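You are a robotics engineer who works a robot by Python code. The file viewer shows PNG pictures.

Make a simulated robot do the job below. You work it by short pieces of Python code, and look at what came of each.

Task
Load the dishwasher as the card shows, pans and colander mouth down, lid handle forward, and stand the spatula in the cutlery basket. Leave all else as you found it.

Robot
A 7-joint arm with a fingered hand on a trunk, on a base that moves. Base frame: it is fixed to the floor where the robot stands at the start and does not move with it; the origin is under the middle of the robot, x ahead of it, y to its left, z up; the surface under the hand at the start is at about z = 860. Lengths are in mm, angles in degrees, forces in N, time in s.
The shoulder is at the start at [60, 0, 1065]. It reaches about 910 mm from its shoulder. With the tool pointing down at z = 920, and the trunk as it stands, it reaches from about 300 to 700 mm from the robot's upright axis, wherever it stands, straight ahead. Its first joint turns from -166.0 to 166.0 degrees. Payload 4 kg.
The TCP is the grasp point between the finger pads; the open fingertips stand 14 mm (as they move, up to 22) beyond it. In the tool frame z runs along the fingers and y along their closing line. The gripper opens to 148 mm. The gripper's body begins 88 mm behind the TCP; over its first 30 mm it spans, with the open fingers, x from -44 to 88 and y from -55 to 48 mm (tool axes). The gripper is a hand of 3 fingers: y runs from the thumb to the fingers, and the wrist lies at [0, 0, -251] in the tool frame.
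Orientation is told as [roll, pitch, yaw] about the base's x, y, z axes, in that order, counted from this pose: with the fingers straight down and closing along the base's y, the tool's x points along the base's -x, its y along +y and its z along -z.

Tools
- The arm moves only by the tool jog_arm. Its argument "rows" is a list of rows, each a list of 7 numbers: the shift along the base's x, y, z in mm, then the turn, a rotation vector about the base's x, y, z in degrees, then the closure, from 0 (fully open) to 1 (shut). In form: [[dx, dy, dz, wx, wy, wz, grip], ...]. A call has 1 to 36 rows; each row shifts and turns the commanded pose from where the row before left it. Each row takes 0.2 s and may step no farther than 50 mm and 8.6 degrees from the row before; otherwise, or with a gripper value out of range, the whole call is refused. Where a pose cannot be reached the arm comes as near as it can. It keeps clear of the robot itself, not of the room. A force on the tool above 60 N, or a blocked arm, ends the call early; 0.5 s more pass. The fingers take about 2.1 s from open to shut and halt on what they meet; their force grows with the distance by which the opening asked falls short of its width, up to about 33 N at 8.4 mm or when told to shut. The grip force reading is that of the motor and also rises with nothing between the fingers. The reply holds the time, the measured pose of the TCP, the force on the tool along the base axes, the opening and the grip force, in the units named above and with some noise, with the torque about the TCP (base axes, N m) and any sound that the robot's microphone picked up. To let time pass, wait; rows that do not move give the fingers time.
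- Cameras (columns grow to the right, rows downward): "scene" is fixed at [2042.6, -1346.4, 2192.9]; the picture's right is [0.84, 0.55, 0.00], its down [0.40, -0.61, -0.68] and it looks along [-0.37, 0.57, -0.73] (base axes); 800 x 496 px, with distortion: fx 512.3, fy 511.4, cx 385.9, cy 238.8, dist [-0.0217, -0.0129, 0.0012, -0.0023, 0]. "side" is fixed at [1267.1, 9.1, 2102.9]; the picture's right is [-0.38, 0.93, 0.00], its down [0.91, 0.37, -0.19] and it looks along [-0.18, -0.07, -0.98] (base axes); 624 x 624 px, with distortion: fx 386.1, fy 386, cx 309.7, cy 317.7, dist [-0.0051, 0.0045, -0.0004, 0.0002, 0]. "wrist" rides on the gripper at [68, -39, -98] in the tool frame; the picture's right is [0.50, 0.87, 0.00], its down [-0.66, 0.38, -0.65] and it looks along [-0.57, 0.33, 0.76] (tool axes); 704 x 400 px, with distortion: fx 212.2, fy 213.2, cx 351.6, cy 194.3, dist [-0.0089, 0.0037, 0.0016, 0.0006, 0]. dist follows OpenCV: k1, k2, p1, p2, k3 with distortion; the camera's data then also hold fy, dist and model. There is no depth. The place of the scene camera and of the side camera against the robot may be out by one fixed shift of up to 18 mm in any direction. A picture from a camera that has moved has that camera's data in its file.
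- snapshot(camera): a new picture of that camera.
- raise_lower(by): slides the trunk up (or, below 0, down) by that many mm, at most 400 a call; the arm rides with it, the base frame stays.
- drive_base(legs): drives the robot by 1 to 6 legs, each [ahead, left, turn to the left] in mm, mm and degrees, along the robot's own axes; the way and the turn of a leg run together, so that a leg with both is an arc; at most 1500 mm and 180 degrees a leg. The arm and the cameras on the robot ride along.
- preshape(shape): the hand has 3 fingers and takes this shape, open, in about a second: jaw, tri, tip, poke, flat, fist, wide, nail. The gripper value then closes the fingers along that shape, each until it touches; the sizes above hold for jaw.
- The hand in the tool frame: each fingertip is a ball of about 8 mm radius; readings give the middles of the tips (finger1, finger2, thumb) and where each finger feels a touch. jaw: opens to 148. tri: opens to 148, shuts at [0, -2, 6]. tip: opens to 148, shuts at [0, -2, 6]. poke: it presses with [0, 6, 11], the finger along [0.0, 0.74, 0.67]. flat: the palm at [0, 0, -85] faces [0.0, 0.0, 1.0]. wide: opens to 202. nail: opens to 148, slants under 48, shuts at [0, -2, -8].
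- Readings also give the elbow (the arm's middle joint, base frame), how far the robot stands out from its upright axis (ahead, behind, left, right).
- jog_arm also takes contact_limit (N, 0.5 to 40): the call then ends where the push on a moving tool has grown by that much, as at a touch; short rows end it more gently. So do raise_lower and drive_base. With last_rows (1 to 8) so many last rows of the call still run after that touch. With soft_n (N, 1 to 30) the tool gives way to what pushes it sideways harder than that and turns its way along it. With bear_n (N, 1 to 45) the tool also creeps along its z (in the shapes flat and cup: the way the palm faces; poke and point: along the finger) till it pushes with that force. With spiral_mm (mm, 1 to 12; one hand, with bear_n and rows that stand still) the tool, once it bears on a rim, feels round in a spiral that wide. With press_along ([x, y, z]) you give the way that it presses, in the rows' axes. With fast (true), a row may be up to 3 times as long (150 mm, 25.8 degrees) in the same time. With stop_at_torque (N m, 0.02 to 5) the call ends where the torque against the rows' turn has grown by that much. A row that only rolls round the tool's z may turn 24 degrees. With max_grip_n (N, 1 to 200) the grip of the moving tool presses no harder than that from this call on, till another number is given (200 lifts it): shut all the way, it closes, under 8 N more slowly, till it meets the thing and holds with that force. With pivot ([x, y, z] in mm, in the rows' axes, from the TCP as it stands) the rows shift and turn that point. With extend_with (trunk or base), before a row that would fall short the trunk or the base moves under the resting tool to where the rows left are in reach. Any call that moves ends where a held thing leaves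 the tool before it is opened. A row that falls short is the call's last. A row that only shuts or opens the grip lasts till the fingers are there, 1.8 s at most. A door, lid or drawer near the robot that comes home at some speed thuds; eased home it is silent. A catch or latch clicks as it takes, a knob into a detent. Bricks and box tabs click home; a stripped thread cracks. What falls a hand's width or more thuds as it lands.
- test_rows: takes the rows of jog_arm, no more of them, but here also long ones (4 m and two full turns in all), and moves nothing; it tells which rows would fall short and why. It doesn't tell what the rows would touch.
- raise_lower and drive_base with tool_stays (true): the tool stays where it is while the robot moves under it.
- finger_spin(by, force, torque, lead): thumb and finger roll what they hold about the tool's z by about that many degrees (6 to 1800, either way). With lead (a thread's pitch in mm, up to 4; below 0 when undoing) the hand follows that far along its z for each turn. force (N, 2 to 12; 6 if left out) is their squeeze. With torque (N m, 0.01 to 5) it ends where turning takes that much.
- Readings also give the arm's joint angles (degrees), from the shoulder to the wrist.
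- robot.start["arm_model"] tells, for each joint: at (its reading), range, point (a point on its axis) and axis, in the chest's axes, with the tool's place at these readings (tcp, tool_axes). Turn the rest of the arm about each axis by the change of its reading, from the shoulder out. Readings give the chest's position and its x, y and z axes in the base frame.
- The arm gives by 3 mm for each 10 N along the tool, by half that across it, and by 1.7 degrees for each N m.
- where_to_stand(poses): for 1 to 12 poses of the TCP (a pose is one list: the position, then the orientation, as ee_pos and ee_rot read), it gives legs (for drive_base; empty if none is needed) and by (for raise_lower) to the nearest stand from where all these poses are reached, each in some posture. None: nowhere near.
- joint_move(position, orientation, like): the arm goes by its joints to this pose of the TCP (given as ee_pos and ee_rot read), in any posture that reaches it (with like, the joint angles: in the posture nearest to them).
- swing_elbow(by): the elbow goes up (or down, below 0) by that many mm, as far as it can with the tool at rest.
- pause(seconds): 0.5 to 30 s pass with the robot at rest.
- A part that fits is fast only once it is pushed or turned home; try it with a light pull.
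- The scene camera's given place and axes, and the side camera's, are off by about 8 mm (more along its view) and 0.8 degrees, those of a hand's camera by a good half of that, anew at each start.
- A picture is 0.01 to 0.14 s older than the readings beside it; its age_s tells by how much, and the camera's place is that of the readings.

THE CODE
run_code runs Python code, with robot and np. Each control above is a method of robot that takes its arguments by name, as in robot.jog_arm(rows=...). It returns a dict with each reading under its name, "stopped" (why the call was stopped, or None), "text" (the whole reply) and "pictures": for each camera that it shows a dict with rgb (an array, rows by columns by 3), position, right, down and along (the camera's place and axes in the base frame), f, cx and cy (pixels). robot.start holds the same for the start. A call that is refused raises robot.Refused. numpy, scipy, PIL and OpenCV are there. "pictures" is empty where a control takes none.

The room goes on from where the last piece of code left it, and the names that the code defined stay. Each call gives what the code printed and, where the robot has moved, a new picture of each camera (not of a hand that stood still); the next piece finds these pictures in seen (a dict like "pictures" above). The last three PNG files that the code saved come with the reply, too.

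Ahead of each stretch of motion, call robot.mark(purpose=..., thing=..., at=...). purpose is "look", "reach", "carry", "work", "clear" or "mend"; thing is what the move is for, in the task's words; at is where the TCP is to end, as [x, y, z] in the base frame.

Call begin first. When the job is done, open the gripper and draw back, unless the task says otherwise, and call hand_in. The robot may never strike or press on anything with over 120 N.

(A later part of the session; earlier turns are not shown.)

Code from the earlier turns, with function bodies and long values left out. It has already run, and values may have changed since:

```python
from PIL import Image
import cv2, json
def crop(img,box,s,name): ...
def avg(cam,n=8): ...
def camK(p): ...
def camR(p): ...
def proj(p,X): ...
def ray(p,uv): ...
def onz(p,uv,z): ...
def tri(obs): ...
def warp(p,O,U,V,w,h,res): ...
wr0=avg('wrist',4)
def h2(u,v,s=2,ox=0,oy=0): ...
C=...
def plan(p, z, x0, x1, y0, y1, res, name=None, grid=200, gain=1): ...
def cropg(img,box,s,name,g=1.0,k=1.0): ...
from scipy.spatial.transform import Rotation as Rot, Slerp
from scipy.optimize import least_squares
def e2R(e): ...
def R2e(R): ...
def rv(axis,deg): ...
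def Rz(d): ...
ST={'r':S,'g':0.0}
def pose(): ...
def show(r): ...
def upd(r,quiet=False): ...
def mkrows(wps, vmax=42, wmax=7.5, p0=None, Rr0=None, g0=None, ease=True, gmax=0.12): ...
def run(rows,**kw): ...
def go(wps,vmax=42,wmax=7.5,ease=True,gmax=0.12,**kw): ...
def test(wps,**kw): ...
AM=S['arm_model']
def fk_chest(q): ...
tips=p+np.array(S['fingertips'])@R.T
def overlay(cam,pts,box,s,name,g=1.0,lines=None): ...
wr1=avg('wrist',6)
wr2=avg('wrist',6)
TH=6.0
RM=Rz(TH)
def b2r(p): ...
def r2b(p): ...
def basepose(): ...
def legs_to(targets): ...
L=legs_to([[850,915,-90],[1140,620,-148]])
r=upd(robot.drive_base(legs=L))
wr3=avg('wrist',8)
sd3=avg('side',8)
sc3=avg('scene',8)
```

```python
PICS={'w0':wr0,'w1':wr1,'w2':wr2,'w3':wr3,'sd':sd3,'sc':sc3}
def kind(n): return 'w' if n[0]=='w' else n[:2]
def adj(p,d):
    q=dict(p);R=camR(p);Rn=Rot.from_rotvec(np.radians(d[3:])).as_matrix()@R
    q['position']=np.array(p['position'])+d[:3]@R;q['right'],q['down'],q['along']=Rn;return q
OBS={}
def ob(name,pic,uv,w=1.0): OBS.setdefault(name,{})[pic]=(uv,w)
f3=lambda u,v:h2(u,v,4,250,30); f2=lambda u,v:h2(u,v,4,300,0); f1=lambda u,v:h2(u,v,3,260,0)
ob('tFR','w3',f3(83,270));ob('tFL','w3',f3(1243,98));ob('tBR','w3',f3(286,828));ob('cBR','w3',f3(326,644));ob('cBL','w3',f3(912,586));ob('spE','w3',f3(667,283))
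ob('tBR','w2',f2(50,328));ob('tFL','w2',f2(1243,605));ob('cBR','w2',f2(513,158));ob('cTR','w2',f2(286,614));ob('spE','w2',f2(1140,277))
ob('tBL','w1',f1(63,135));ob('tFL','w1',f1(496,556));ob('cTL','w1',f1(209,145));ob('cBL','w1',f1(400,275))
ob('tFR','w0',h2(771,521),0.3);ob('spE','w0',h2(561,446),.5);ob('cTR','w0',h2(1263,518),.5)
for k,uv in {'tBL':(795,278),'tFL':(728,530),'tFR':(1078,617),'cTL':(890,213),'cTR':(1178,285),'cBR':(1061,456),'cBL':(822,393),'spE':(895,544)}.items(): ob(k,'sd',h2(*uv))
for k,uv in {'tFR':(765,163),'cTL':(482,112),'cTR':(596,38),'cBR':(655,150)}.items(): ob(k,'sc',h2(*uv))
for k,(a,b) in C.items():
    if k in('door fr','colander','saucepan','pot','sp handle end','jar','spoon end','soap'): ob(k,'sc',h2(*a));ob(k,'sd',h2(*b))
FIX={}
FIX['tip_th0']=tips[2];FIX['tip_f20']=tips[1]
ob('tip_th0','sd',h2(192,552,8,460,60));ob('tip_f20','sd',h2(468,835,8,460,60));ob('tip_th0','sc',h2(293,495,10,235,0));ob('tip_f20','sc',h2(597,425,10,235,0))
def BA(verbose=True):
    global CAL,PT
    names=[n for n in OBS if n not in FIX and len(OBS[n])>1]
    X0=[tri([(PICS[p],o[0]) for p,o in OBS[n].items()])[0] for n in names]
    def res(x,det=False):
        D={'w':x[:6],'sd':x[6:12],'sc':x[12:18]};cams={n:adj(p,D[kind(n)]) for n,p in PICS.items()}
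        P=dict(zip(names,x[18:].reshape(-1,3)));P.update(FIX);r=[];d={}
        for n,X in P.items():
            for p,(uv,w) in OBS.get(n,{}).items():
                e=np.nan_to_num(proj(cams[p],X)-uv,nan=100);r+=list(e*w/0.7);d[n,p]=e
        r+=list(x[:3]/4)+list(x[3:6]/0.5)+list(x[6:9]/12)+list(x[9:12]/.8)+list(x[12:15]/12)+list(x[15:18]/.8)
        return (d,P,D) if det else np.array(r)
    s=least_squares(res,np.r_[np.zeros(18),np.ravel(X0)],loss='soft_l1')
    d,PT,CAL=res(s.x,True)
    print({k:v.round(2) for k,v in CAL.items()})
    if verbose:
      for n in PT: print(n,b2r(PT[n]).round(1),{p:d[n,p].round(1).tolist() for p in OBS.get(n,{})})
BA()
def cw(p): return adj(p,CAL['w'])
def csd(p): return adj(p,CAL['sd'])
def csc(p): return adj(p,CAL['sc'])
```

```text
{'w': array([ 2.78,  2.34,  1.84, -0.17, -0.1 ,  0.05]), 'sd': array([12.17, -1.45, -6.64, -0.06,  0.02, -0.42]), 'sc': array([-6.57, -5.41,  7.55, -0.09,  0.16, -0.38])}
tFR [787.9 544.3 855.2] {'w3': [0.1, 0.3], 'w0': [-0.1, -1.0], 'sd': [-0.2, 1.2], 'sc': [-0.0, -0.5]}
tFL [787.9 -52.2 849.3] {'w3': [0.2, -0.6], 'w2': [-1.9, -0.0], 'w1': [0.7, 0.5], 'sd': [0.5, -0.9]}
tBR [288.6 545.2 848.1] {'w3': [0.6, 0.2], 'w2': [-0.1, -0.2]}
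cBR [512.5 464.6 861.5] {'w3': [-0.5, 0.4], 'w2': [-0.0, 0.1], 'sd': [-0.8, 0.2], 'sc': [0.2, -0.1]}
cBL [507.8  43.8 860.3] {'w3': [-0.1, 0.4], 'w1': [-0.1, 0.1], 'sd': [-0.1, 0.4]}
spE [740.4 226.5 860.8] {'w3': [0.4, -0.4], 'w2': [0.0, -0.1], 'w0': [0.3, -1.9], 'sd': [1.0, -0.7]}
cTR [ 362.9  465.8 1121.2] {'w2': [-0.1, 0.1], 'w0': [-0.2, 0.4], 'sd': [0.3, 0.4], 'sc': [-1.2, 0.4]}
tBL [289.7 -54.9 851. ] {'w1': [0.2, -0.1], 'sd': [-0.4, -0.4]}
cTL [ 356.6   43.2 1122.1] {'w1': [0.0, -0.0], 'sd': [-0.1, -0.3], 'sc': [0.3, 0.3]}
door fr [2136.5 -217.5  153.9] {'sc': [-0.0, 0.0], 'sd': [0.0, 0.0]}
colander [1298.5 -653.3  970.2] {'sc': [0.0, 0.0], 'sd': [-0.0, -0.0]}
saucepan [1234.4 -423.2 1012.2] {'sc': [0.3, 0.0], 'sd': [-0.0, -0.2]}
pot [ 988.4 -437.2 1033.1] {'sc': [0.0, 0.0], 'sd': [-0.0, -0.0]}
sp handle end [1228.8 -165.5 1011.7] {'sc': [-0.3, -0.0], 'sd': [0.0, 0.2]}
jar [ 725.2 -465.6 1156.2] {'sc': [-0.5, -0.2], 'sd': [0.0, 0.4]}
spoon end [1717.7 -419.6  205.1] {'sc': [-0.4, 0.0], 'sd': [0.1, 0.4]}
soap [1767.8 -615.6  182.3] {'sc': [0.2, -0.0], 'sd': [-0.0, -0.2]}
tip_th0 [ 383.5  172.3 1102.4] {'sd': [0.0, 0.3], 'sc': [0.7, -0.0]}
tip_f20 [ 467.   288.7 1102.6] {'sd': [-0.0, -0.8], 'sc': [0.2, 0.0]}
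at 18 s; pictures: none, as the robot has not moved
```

```python
QL=np.array(AM['range'])
def chestT(bp=None,zc=None):
    if bp is None:
        r=ST['r'];return np.array(r['chest position']),np.array(r['chest axes']).T
    return r2b([bp[0],bp[1],zc]),Rz(bp[2]+TH)
def fk(q,ch):
    p,R,pts=fk_chest(q);c,A=ch;return c+A@p,A@R,c+pts@A.T
def ik(p,R,ch,q0,wreg=0.02):
    q0=np.clip(np.array(q0,float),QL[:,0]+.01,QL[:,1]-.01)
    def f(q):
        pp,RR,pts=fk(q,ch);return np.r_[pp-p,np.degrees(Rot.from_matrix(RR@R.T).as_rotvec())*4,(q-q0)*wreg,q[2]*0.01]
    s=least_squares(f,q0,bounds=(QL[:,0],QL[:,1]));e=f(s.x)
    return s.x,np.linalg.norm(e[:3]),np.linalg.norm(e[3:6])/4
def tool(z,y):
    # tool rotation (base frame) from room-frame z axis and approximate y axis
    z=np.array(z,float);z/=np.linalg.norm(z);y=np.array(y,float);y-=z*(y@z);y/=np.linalg.norm(y)
    return RM@np.c_[np.cross(y,z),y,z]
def sd_(a): return np.sin(np.radians(a))
def cd_(a): return np.cos(np.radians(a))
def ikr(p,R,ch,seeds=None):
    out=[]
    for q0 in seeds or [[0,30,0,70,0,60,0],[0,30,0,70,0,60,120],[0,30,0,70,0,60,-120],[30,50,0,70,60,60,0],[-30,50,0,70,-60,60,0],[0,50,0,70,0,-40,0],[0,50,0,70,0,-40,120],[0,50,0,70,0,-40,-120]]:
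        q,e,a=ik(r2b(p),R,ch,q0,0.005)
        if e<2 and a<1 and not any(np.abs(q-o).max()<25 for o in out): out.append(q)
    for q in out:
        pts=fk(q,ch)[2];print('   q',q.round(),'elbow',b2r(pts[3]).round(),'wrist',b2r(pts[5]).round())
    if not out: print('   none')
    return out
Rg=tool([-sd_(35),0,-cd_(35)],[-1,0,0])
print('pick');ikr([655,60,895],Rg,chestT())
print('look');ikr([535,390,950],Rg,chestT())
Rp=tool([-cd_(35),0,-sd_(35)],[0,0,-1])
for bx in (1600,1750):
  print('place',bx);ikr([1350,-370,310],Rp,chestT([bx,50,-90],600))
def rplan(p,z,x0,x1,y0,y1,res,name=None,grid=50,gain=1.3):
    im=warp(p,r2b([x0,y0,z]),r2b([0,1,0]),r2b([1,0,0]),y1-y0,x1-x0,res)
    im=np.clip(255*(im/255.)**(1/gain),0,255).astype(np.uint8).copy()
    if grid:
      for x in range(int(np.ceil(x0/grid))*grid,int(x1),grid):
        r=int((x-x0)/res); cv2.putText(im,str(x),(2,r+4),0,0.4,(255,255,0),1)
        for y in range(int(np.ceil(y0/grid))*grid,int(y1),grid):
            c=int((y-y0)/res); cv2.drawMarker(im,(c,r),(0,255,255),cv2.MARKER_CROSS,6,1)
      for y in range(int(np.ceil(y0/grid))*grid,int(y1),grid):
        c=int((y-y0)/res); cv2.putText(im,str(y),(c-14,12),0,0.4,(255,255,0),1)
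    if name: Image.fromarray(im).save(name)
    return im
ims=[rplan(c,858,500,820,-80,240,0.6) for c in (cw(wr1),csd(sd3),cw(wr3),cw(wr0))]
Image.fromarray(np.vstack([np.hstack(ims[:2]),np.hstack(ims[2:])])).save('a.png')
cropg(sd3['rgb'],(380,330,624,560),5,'b.png',1.5)
```

```text
pick
   q [-35.  57. -10.  61. -30.  49.  80.] elbow [ 961.  316. 1218.] wrist [ 799.   60. 1100.]
   q [-18.  59.  24.  61. 117. -60. -88.] elbow [ 901.  349. 1211.] wrist [ 799.   60. 1100.]
look
   q [ -7.  29. -16. 104. -24.  18.  48.] elbow [ 930.  477. 1343.] wrist [ 679.  390. 1155.]
   q [-23.  33. -38. 104.  15.  17.  15.] elbow [ 949.  432. 1331.] wrist [ 679.  390. 1155.]
   q [  18.   29.   16.  104.  123.  -26. -106.] elbow [ 902.  535. 1343.] wrist [ 679.  390. 1155.]
place 1600
   q [  2.  54.  -6. 120. -90.  50.  -7.] elbow [1587. -302.  771.] wrist [1555. -370.  454.]
   q [-11.  56. -20. 120.  96. -39. 172.] elbow [1644. -305.  760.] wrist [1555. -370.  454.]
   q [ 15.  54.   8. 120.  84. -61. 172.] elbow [1531. -295.  770.] wrist [1555. -370.  454.]
place 1750
   q [  22.   56.   -8.  111. -107.   44.  -13.] elbow [1634. -286.  758.] wrist [1555. -370.  454.]
   q [ 19.  56. -11. 111.  74. -42. 168.] elbow [1644. -291.  757.] wrist [1555. -370.  454.]
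   q [ -17.   79.  -56.  111.   18.   -1. -107.] elbow [1819. -339.  642.] wrist [1555. -370.  454.]
at 18 s; pictures: a.png, b.png
```

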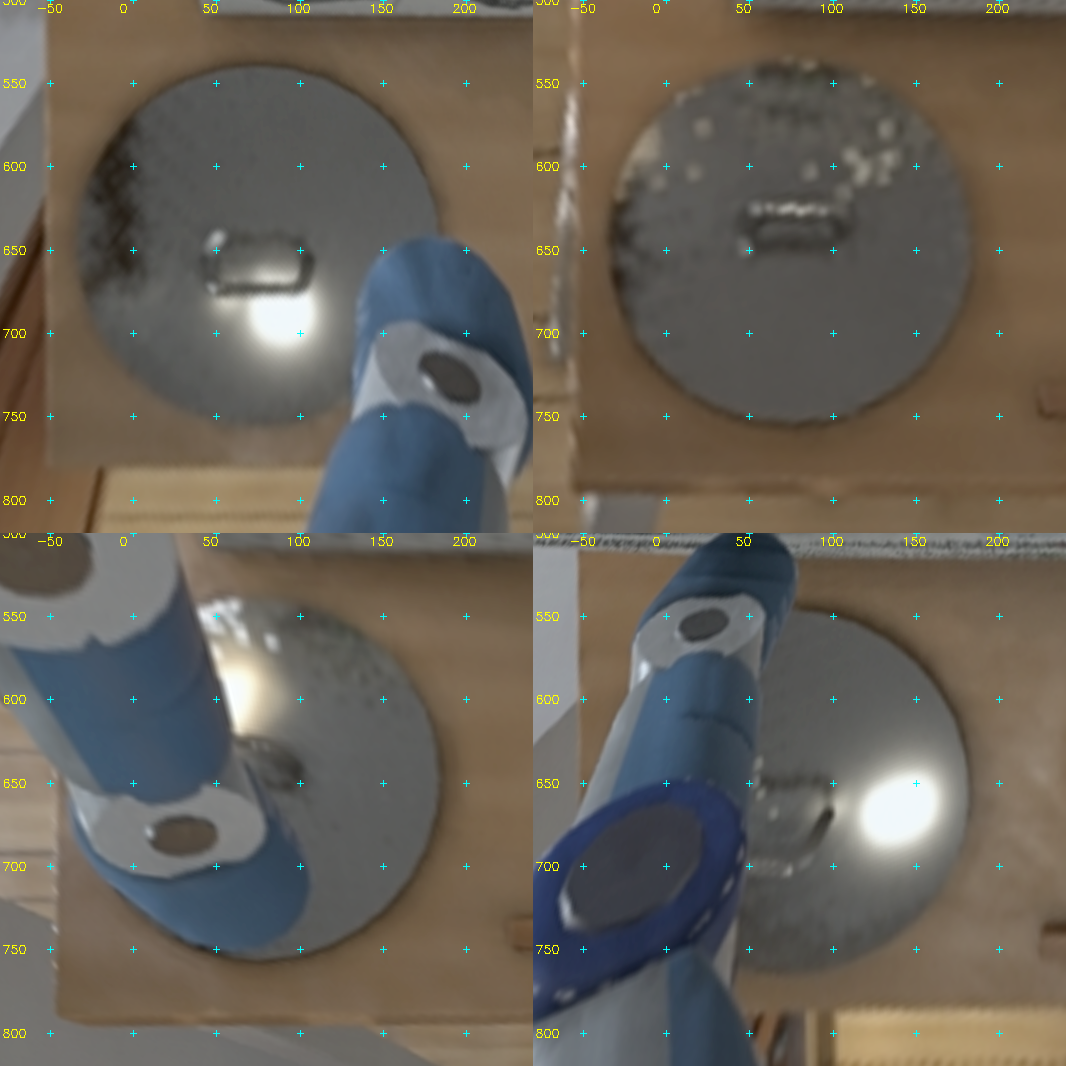

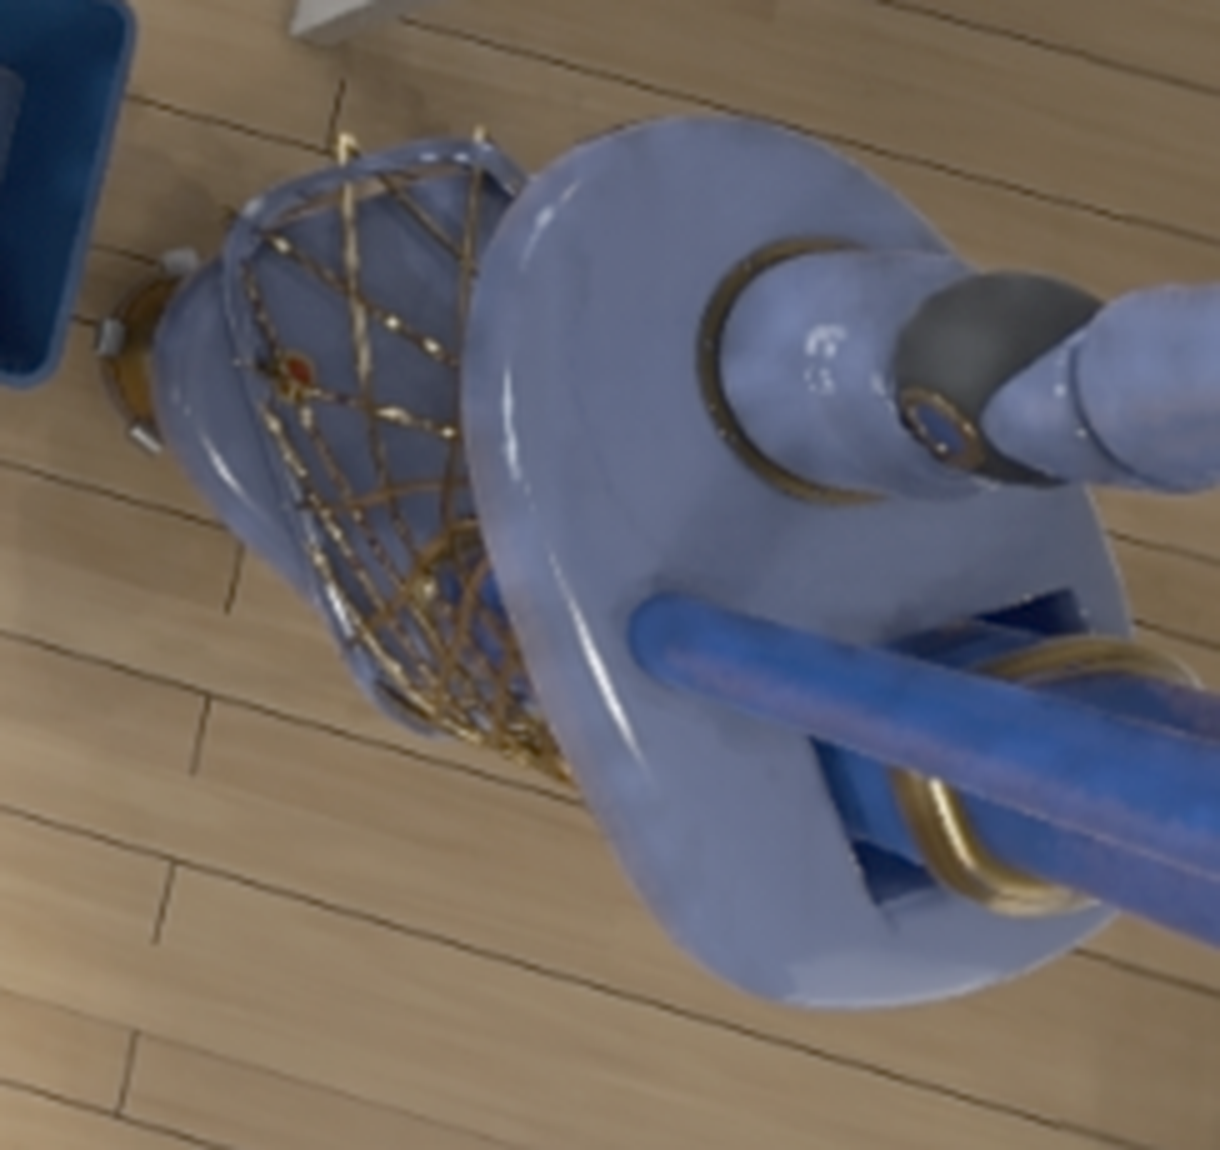

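```python
tgt=r2b([522,385,942])
wps=[(r2b([640,385,1050]),tool([-sd_(25),0,-cd_(25)],[-1,0.25,0]),0),(tgt,Rg,0)]
test(wps)
robot.mark(purpose='look',thing='card',at=tgt.tolist())
r=go(wps)
wr4=avg('wrist',16); sd4=avg('side',4); sc4=avg('scene',4); r4=r
cO=PT['cTL'];cU=(PT['cTR']-PT['cTL']);cV=(PT['cBL']-PT['cTL']+PT['cBR']-PT['cTR'])/2;print(np.linalg.norm(cU),np.linalg.norm(cV))
cU/=np.linalg.norm(cU);cV/=np.linalg.norm(cV)
def cardim(p,u0,u1,v0,v1,res,name):
    im=warp(p,cO+u0*cU+v0*cV,cU,cV,u1-u0,v1-v0,res); im=np.clip(im*1.5,0,255).astype(np.uint8); Image.fromarray(im).save(name); return im
cardim(cw(wr4),0,425,0,305,0.3,'a.png');_=cardim(cw(wr4),255,425,150,305,0.14,'b.png')
```

```text
15 rows
every row is in reach
fingertips at the last pose, as now bent (base frame): [[450.0, 363.0, 960.0], [436.0, 504.0, 960.0], [543.0, 444.0, 890.0]]
t 21.8 stop: None pos [479.7, 439.3, 941.1] rot [35.0, 0.0, 95.8] F [-0.6, -0.3, -0.1] M [-0.02, -0.02, -0.01] open 147.7 gf 0.1
  q [-4.6, 31.4, -13.7, 101.0, -25.8, 18.5, 49.4] elbow [861.6, 570.6, 1332.7] base [1066.1, 736.9, -141.9] trunk [-500.0, 90.0]
   {"joints allow a turn about the tool's z of": [200.0, -250.0]}
422.5947215152209 300.98827704212744
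at 22 s; pictures: scene, wrist, side, a.png, b.png
```

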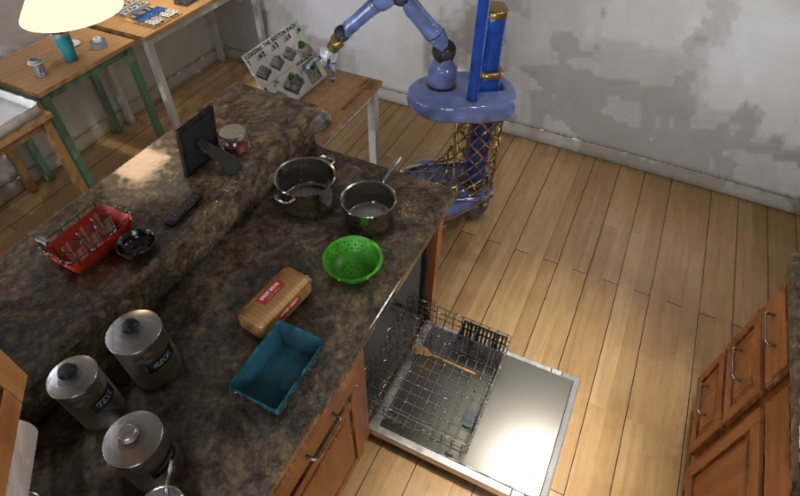

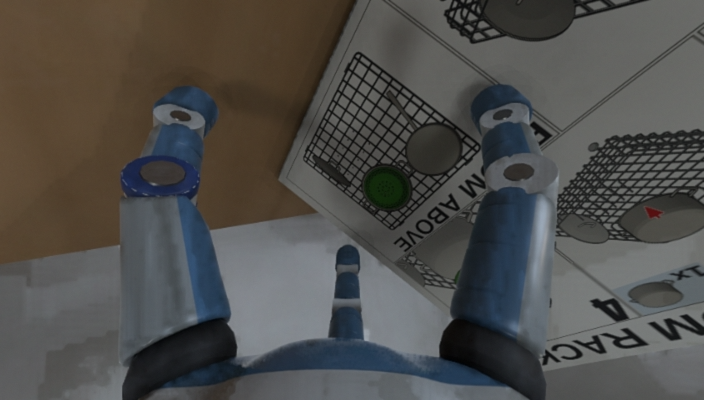

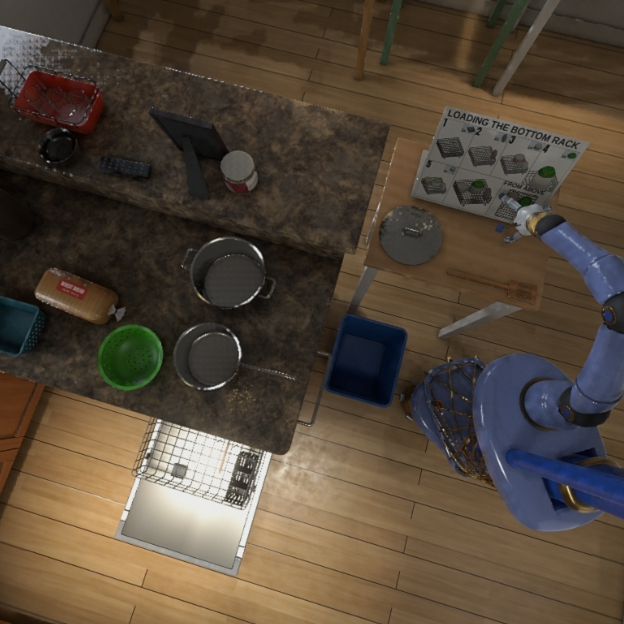

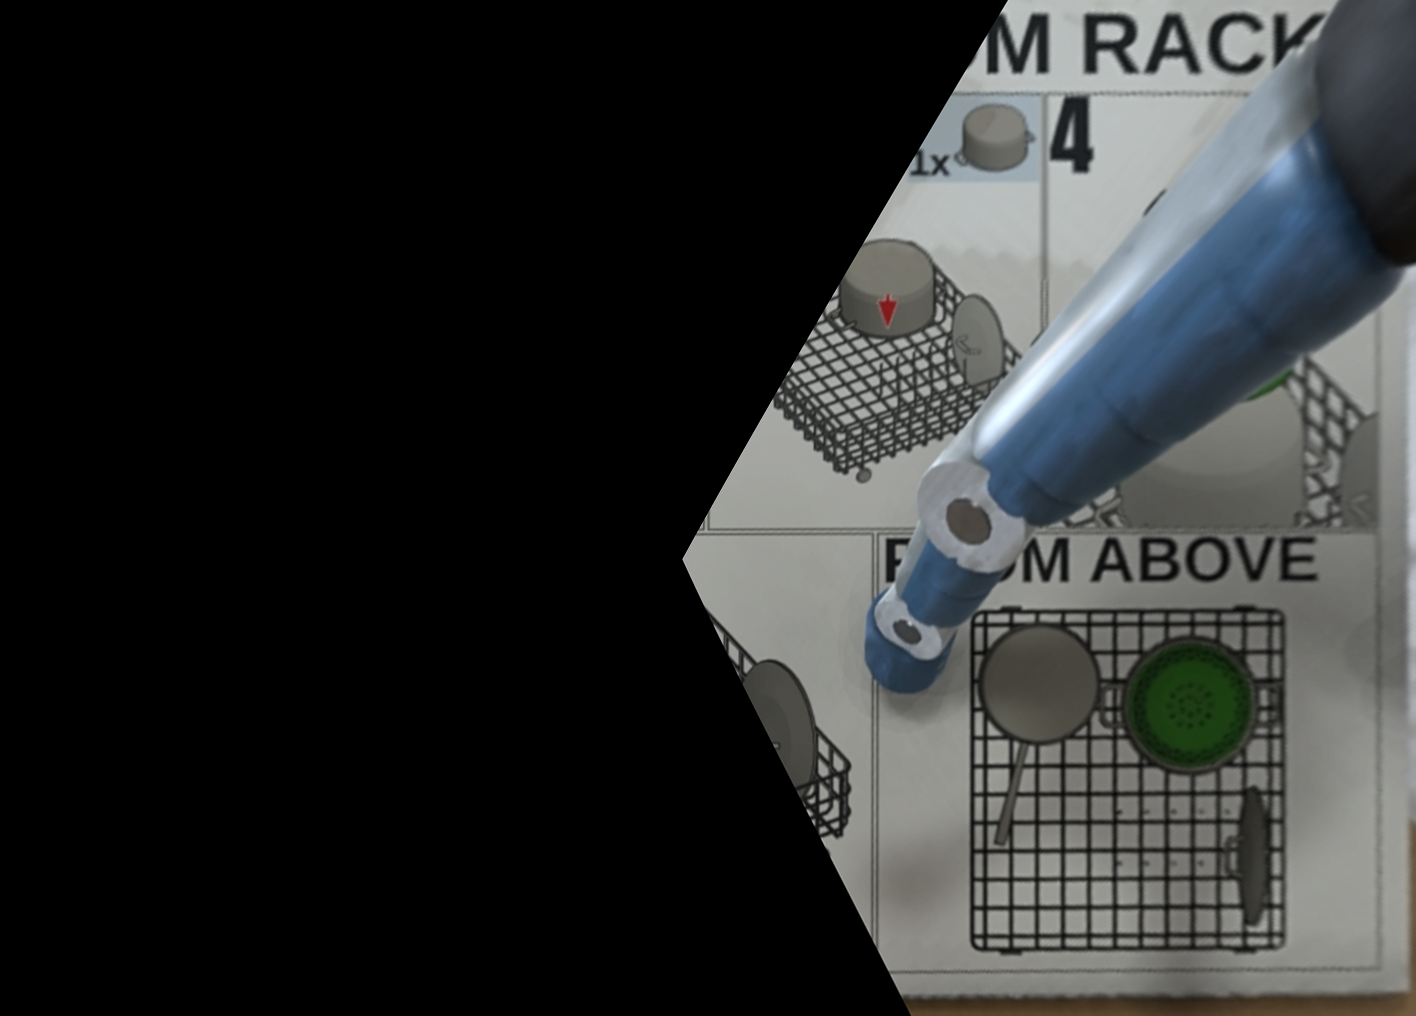

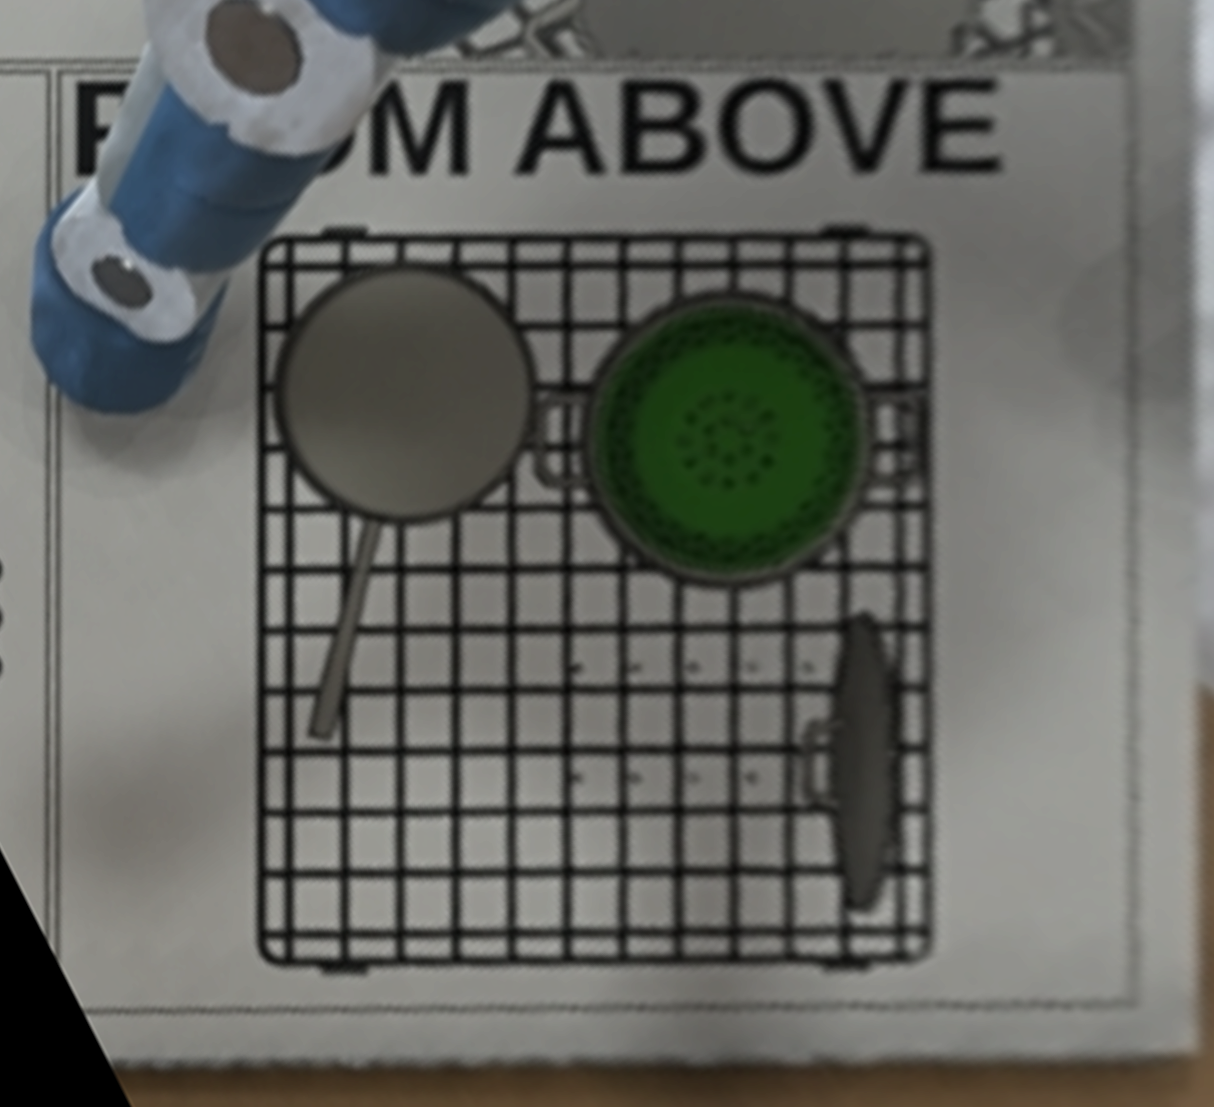

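```python
zg=b2r(Rg[:,2]);bar=np.array([647,76,893.])
pre=bar-70*zg
robot.mark(purpose='reach',thing='lid',at=r2b(pre).tolist())
r=go([(r2b([610,240,975]),Rg,0.3),(r2b(pre),Rg,0.62)])
wr5=avg('wrist',12); sd5=avg('side',4); sc5=avg('scene',4); r5=r
print(r['fingertips'])
cropg(wr5['rgb'],(200,20,520,280),4,'a.png',1.5)
```

```text
t 24.3 stop: None pos [678.3, 145.4, 949.5] rot [34.9, 0.0, 96.2] F [-0.4, -0.4, 0.4] M [0.01, 0.02, 0.01] open 56.5 gf 0.0
  q [-41.3, 48.0, -16.7, 69.7, -24.7, 49.6, 77.3] elbow [959.0, 436.4, 1265.0] base [1066.1, 736.9, -141.9] trunk [-500.0, 90.0]
   {"joints allow a turn about the tool's z of": [130.0, -270.0]}
[[31.1, 17.0, 5.1], [-30.8, 18.6, 5.7], [-0.4, -36.3, 4.3]]
at 24 s; pictures: scene, wrist, side, a.png
```

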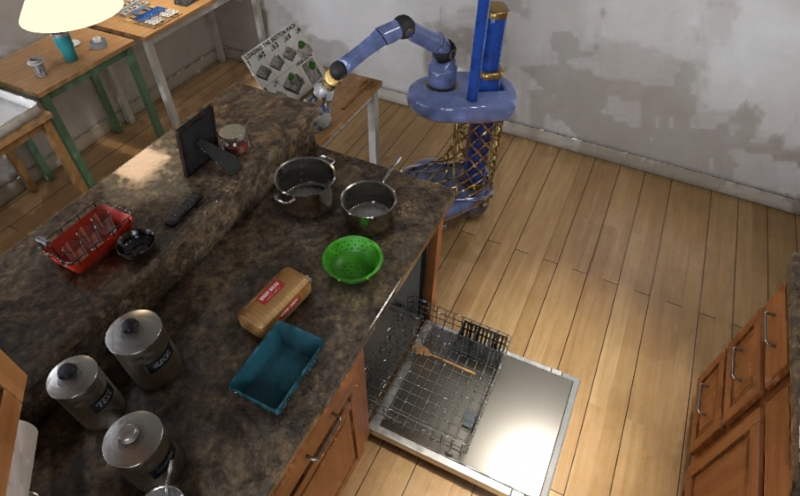

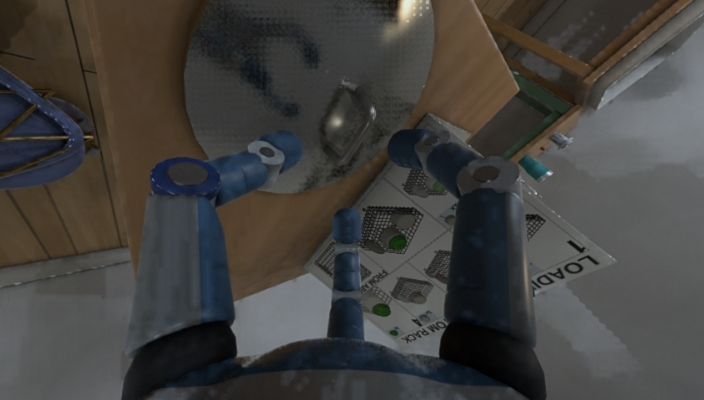

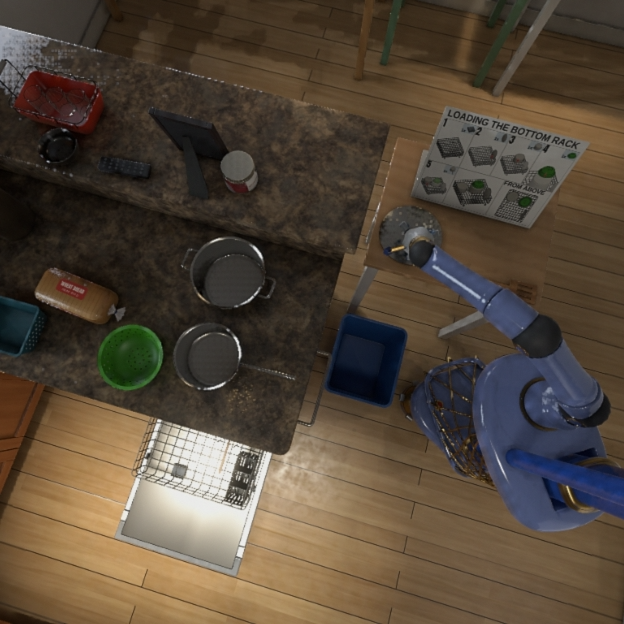

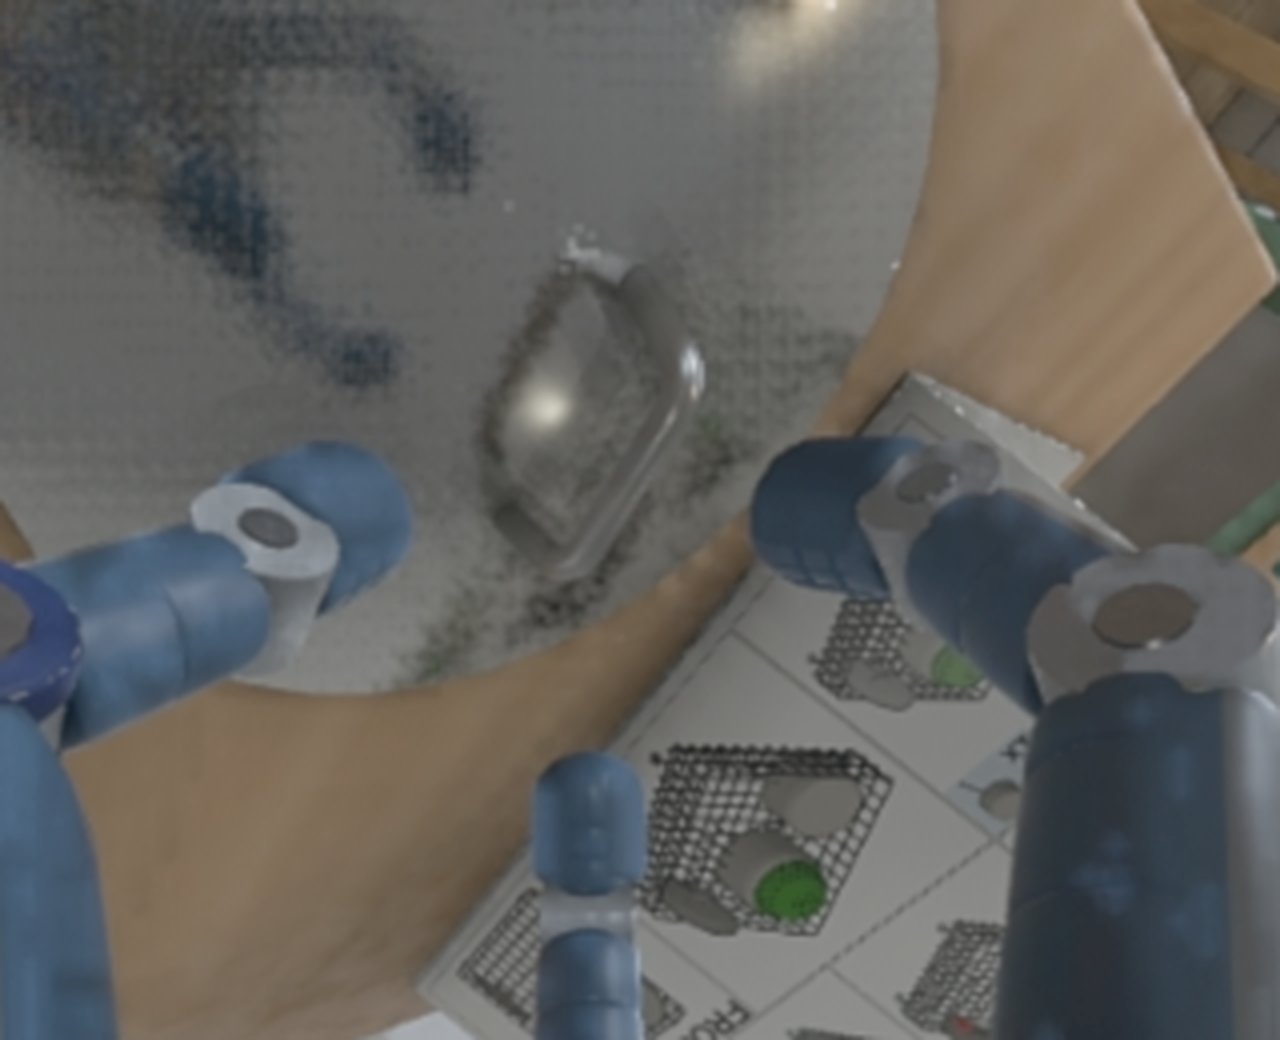

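```python
def fitcircle(obs,c0,r0,z0,fixz=False):
    # obs: list of (cam,[uv]) ; horizontal circle; room coords
    def f(x):
        z=z0 if fixz else x[3];o=[]
        for cam,uvs in obs:
            P=b2r(onz(cam,np.array(uvs,float),z));o+=list(np.hypot(P[:,0]-x[0],P[:,1]-x[1])-x[2])
        return np.r_[o,(x[3]-z0)*0.02]
    s=least_squares(f,[c0[0],c0[1],r0,z0]);return s.x.round(1),np.round(np.std(s.fun),2)
f5=lambda u,v:h2(u,v,4,200,20)
o5=[f5(938,50),f5(925,190),f5(865,345),f5(740,520),f5(570,632),f5(440,683),f5(300,693),(184,80),(190,40),(192,130)]
o1=[f1(403,400),f1(430,305),f1(500,245),f1(580,223),f1(650,245),f1(430,462),f1(520,492),f1(620,448)]
o3=[f3(730,440),f3(760,335),f3(850,250),f3(760,520),f3(860,553)]
print(fitcircle([(cw(wr5),o5),(cw(wr1),o1),(cw(wr3),o3)],(647,76),108,858))
c5=cw(wr5)
for uv in [f5(690,378),f5(630,475),f5(572,568)]:
    v=b2r(ray(c5,uv));o=b2r(c5['position'])
    print([ (o+v*(X-o[0])/v[0]).round(1) for X in (646,649)])
print('bar mid tri',b2r(tri([(c5,f5(636,467)),(cw(wr1),f1(560,399))])[0]))
for uv in [f5(585,258),f5(505,515)]:
    v=b2r(ray(c5,uv));o=b2r(c5['position']);print('foot',(o+v*(647-o[0])/v[0]).round(1))
# finger joints in tool frame
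p,R=pose()
def intool(cam,uv,n,d,p,R):
    o=(np.array(cam['position'])-p)@R;v=ray(cam,uv)@R;n=np.array(n,float);return o+v*(d-o@n)/(v@n)
print('thumb knuckle',intool(c5,(187,175),[1,0,0],11,p,R),'distal',intool(c5,(266,152),[1,0,0],9,p,R),'tip',intool(c5,(283,150),[1,0,0],0,p,R),'base',intool(c5,(178,355),[1,0,0],0,p,R))
p4,R4=np.array(r4['ee_pos']),e2R(r4['ee_rot']);c4=cw(wr4)
print('open: knuckle',intool(c4,(161,174),[1,0,0],11,p4,R4),'distal',intool(c4,(180,116),[1,0,0],9,p4,R4),'tip',intool(c4,(186,110),[1,0,0],0,p4,R4))
overlay(c5,p+np.array(r5['fingertips'])@R.T,(200,20,520,280),4,'a.png',1.5,lines=[r2b([[647,50,893],[647,102,893]])]);
```

```text
(array([646. ,  76.2, 108.6, 861.9]), np.float64(2.62))
[array([646. ,  51.4, 901.3]), array([649. ,  50.4, 903.8])]
[array([646. ,  74. , 901.8]), array([649. ,  72.4, 904.3])]
[array([646. ,  99.2, 902.2]), array([649. ,  97.1, 904.7])]
bar mid tri [645.69882879  74.16848465 901.61423373]
foot [647.   50.2 860.2]
foot [647.  105.7 876.8]
thumb knuckle [ 11.         -58.30339893 -47.98149212] distal [  9.         -43.748625   -18.92444032] tip [  0.         -38.58975589   1.54547921] base [  0.         -39.35342996 -85.94598372]
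open: knuckle [ 11.         -62.94772221 -50.58383427] distal [  9.         -75.4122215  -19.22072925] tip [  0.         -82.78451715  -0.74579508]
at 24 s; pictures: a.png
```

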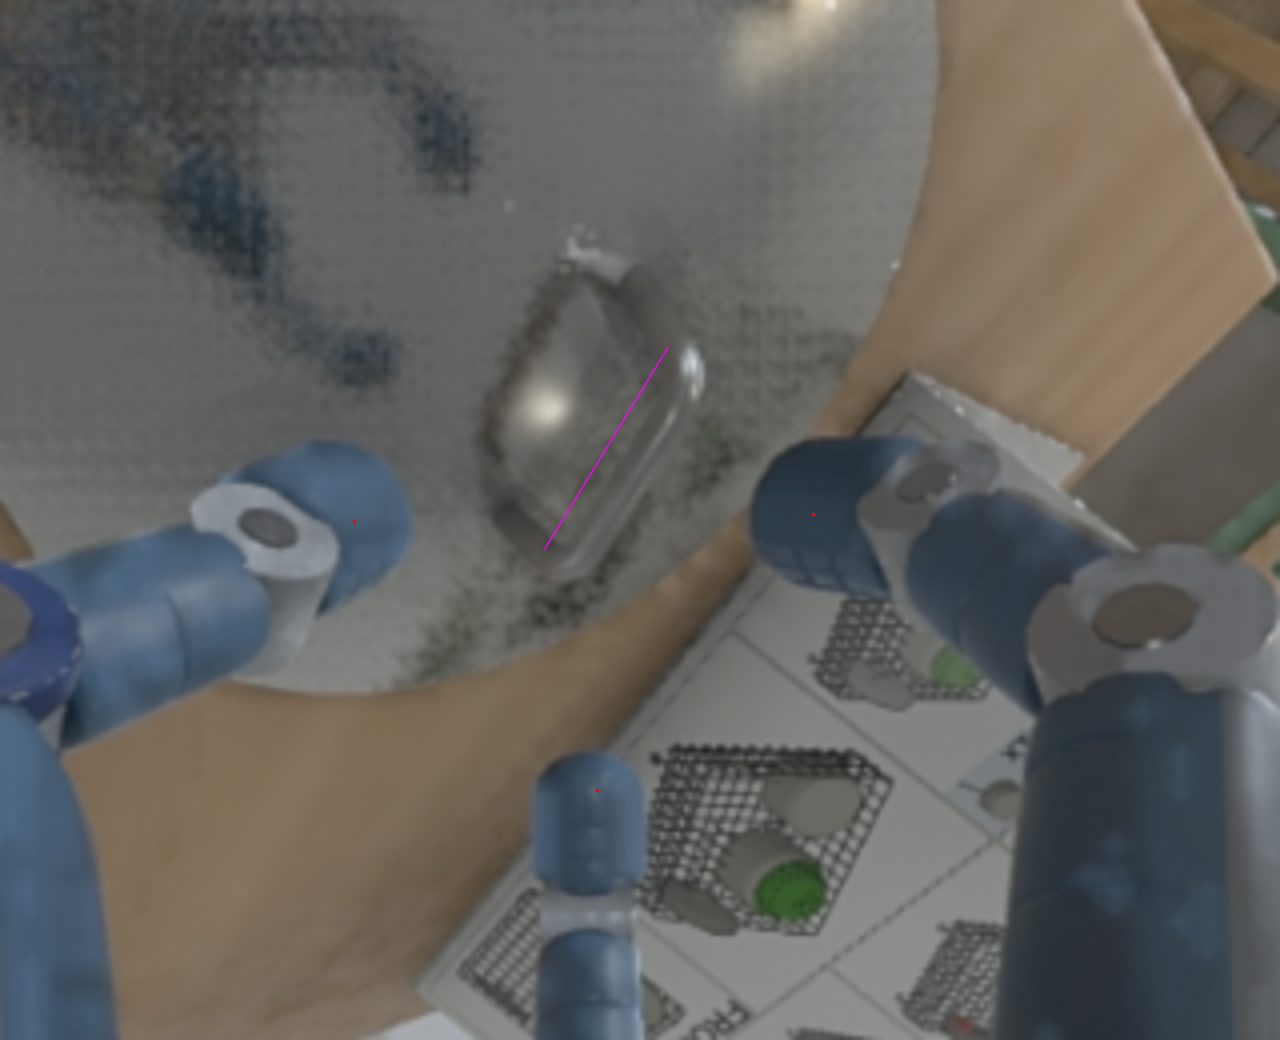

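```python
yg=b2r(Rg[:,1]);bar=np.array([646,75,902.])
gp=bar+5*yg-3*zg
robot.mark(purpose='reach',thing='lid',at=r2b(gp).tolist())
rows=mkrows([(r2b(gp-30*zg),Rg,0.75),(r2b(gp),Rg,0.75)],vmax=22)+[[0,0,0,0,0,0,1]]
r=run(rows); print(r['text'])
wr6=avg('wrist',6)
cropg(wr6['rgb'],(200,20,520,280),4,'a.png',1.5)
```

```text
t 28.3 stop: None pos [630.6, 141.4, 909.6] rot [34.9, -0.1, 95.8] F [-0.1, -0.3, 0.3] M [0.01, 0.02, -0.01] open 4.4 gf 32.8
  q [-36.0, 55.3, -16.0, 63.0, -23.5, 47.1, 74.7] elbow [930.0, 418.7, 1227.2] base [1066.1, 736.9, -141.9] trunk [-500.0, 90.0]
   {"joints allow a turn about the tool's z of": [130.0, -260.0]}
time_s: 28.3
ee_pos: [630.6, 141.4, 909.6]
ee_rot: [34.9, -0.1, 95.8]
wrist_force: [-0.1, -0.3, 0.3]
moment: [0.01, 0.02, -0.01]
opening: 4.4
grip_force: 32.8
shape: jaw
fingertips: [[4.5, 0.2, 4.0], [-3.9, -1.1, 4.9], [0.4, -9.2, 3.6]]
joint angles: [-36.0, 55.3, -16.0, 63.0, -23.5, 47.1, 74.7]
elbow: [930.0, 418.7, 1227.2]
joints allow a turn about the tool's z of: [130.0, -260.0]
trunk travel left (down, up): [-500.0, 90.0]
robot x, y, heading: [1066.1, 736.9, -141.9]
stands out: [739.0, 319.0, 342.0, 301.0]
chest position: [1065.7, 739.3, 1065.9]
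chest axes: [[-0.7889, -0.6145, -0.0003], [0.6145, -0.7889, -0.0002], [-0.0001, -0.0004, 1.0]]
at 28 s; pictures: scene, wrist, side, a.png
```

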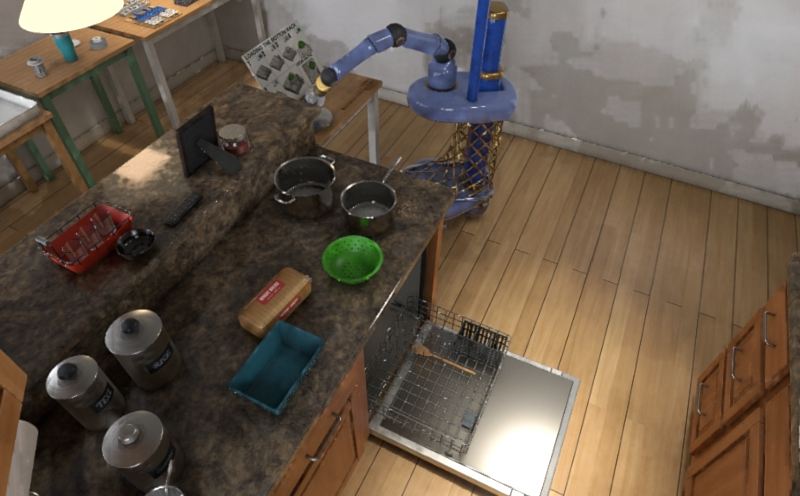

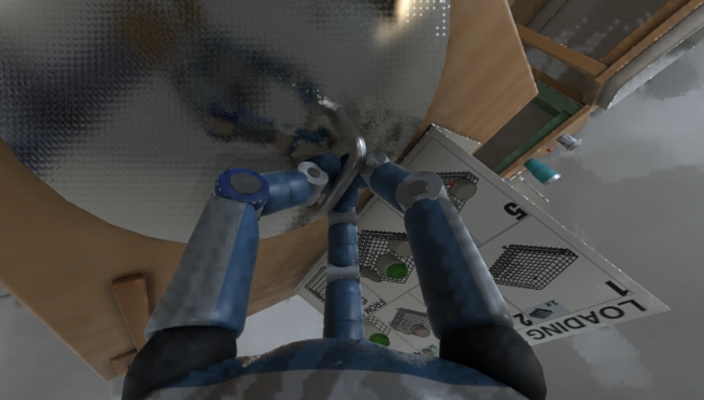

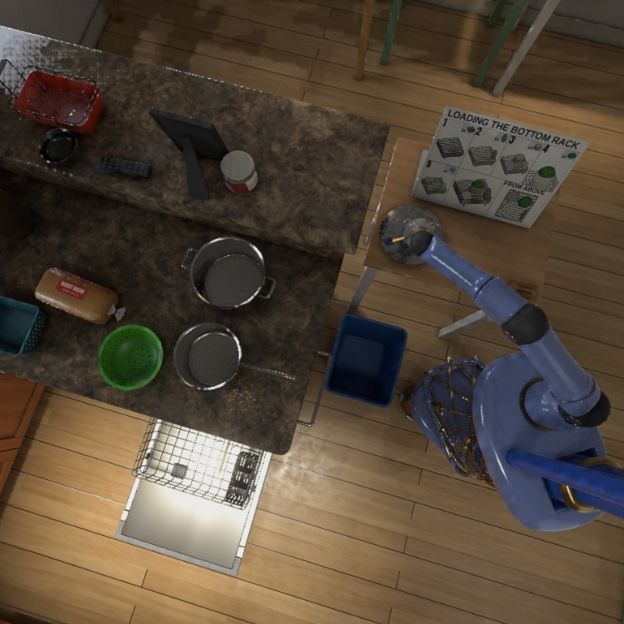

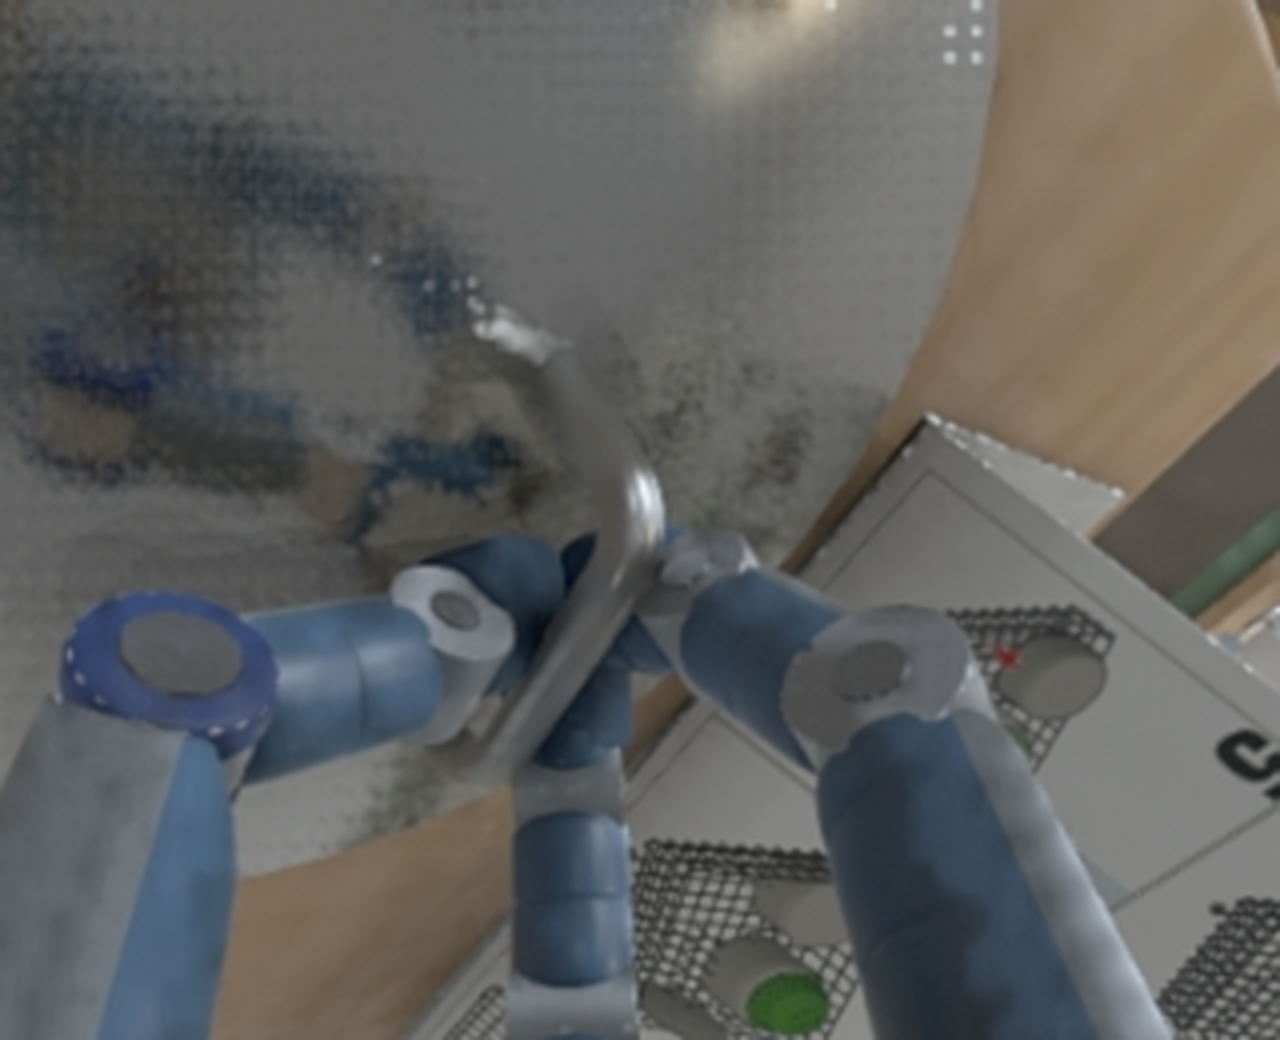

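```python
r6=ST['r'];c6=cw(wr6);p,R=pose()
sd6=avg('side',6)
print('TCP room',b2r(p),'planned',gp)
for uv in [f5(630,560),f5(570,650),f5(505,752)]:
    print([intool(c6,uv,[0,0,1],z,p,R).round(1) for z in (4,-4,-12)])
print('expected bar',(r2b(bar)-p)@R)
for uv in [f5(630,560),f5(570,650),f5(505,752)]:
    v=b2r(ray(c6,uv));o=b2r(c6['position']);print([(o+v*(X-o[0])/v[0]).round(1) for X in (646,650,654)])
print('knuckle',intool(c6,f5(182,655),[1,0,0],10,p,R),'distal',intool(c6,f5(455,610),[1,0,0],8,p,R))
ims=[rplan(c,862,500,820,-80,240,0.6) for c in (cw(wr5),c6,csd(sd3),csd(sd6))]
Image.fromarray(np.vstack([np.hstack(ims[:2]),np.hstack(ims[2:])])).save('a.png')
overlay(c6,p+np.array(r6['fingertips'])@R.T,(280,80,420,240),7,'b.png',1.7,lines=[r2b([[646,50,902],[646,100,902]])]);
```

```text
TCP room [641.92583193  74.70974707 909.6       ] planned [643.62496909  75.         907.32533831]
[array([14.3, -1.3,  4. ]), array([18.4, -4. , -4. ]), array([ 22.4,  -6.6, -12. ])]
[array([-3.5, -1.1,  4. ]), array([ 1.9, -3.8, -4. ]), array([  7.4,  -6.5, -12. ])]
[array([-27.5,  -0.4,   4. ]), array([-20.2,  -3.2,  -4. ]), array([-12.8,  -5.9, -12. ])]
expected bar [-0.2912077  -7.68919133  3.90315603]
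[array([646. ,  57.2, 909.5]), array([650. ,  54.8, 912.5]), array([654. ,  52.3, 915.5])]
[array([646. ,  73.8, 909.7]), array([650. ,  70.5, 912.7]), array([654. ,  67.3, 915.7])]
[array([646. ,  95.8, 910.5]), array([650. ,  91.5, 913.4]), array([654. ,  87.1, 916.3])]
knuckle [ 10.         -44.36295372 -40.23940665] distal [  8.         -22.00317002 -15.05564964]
at 28 s; pictures: a.png, b.png
```

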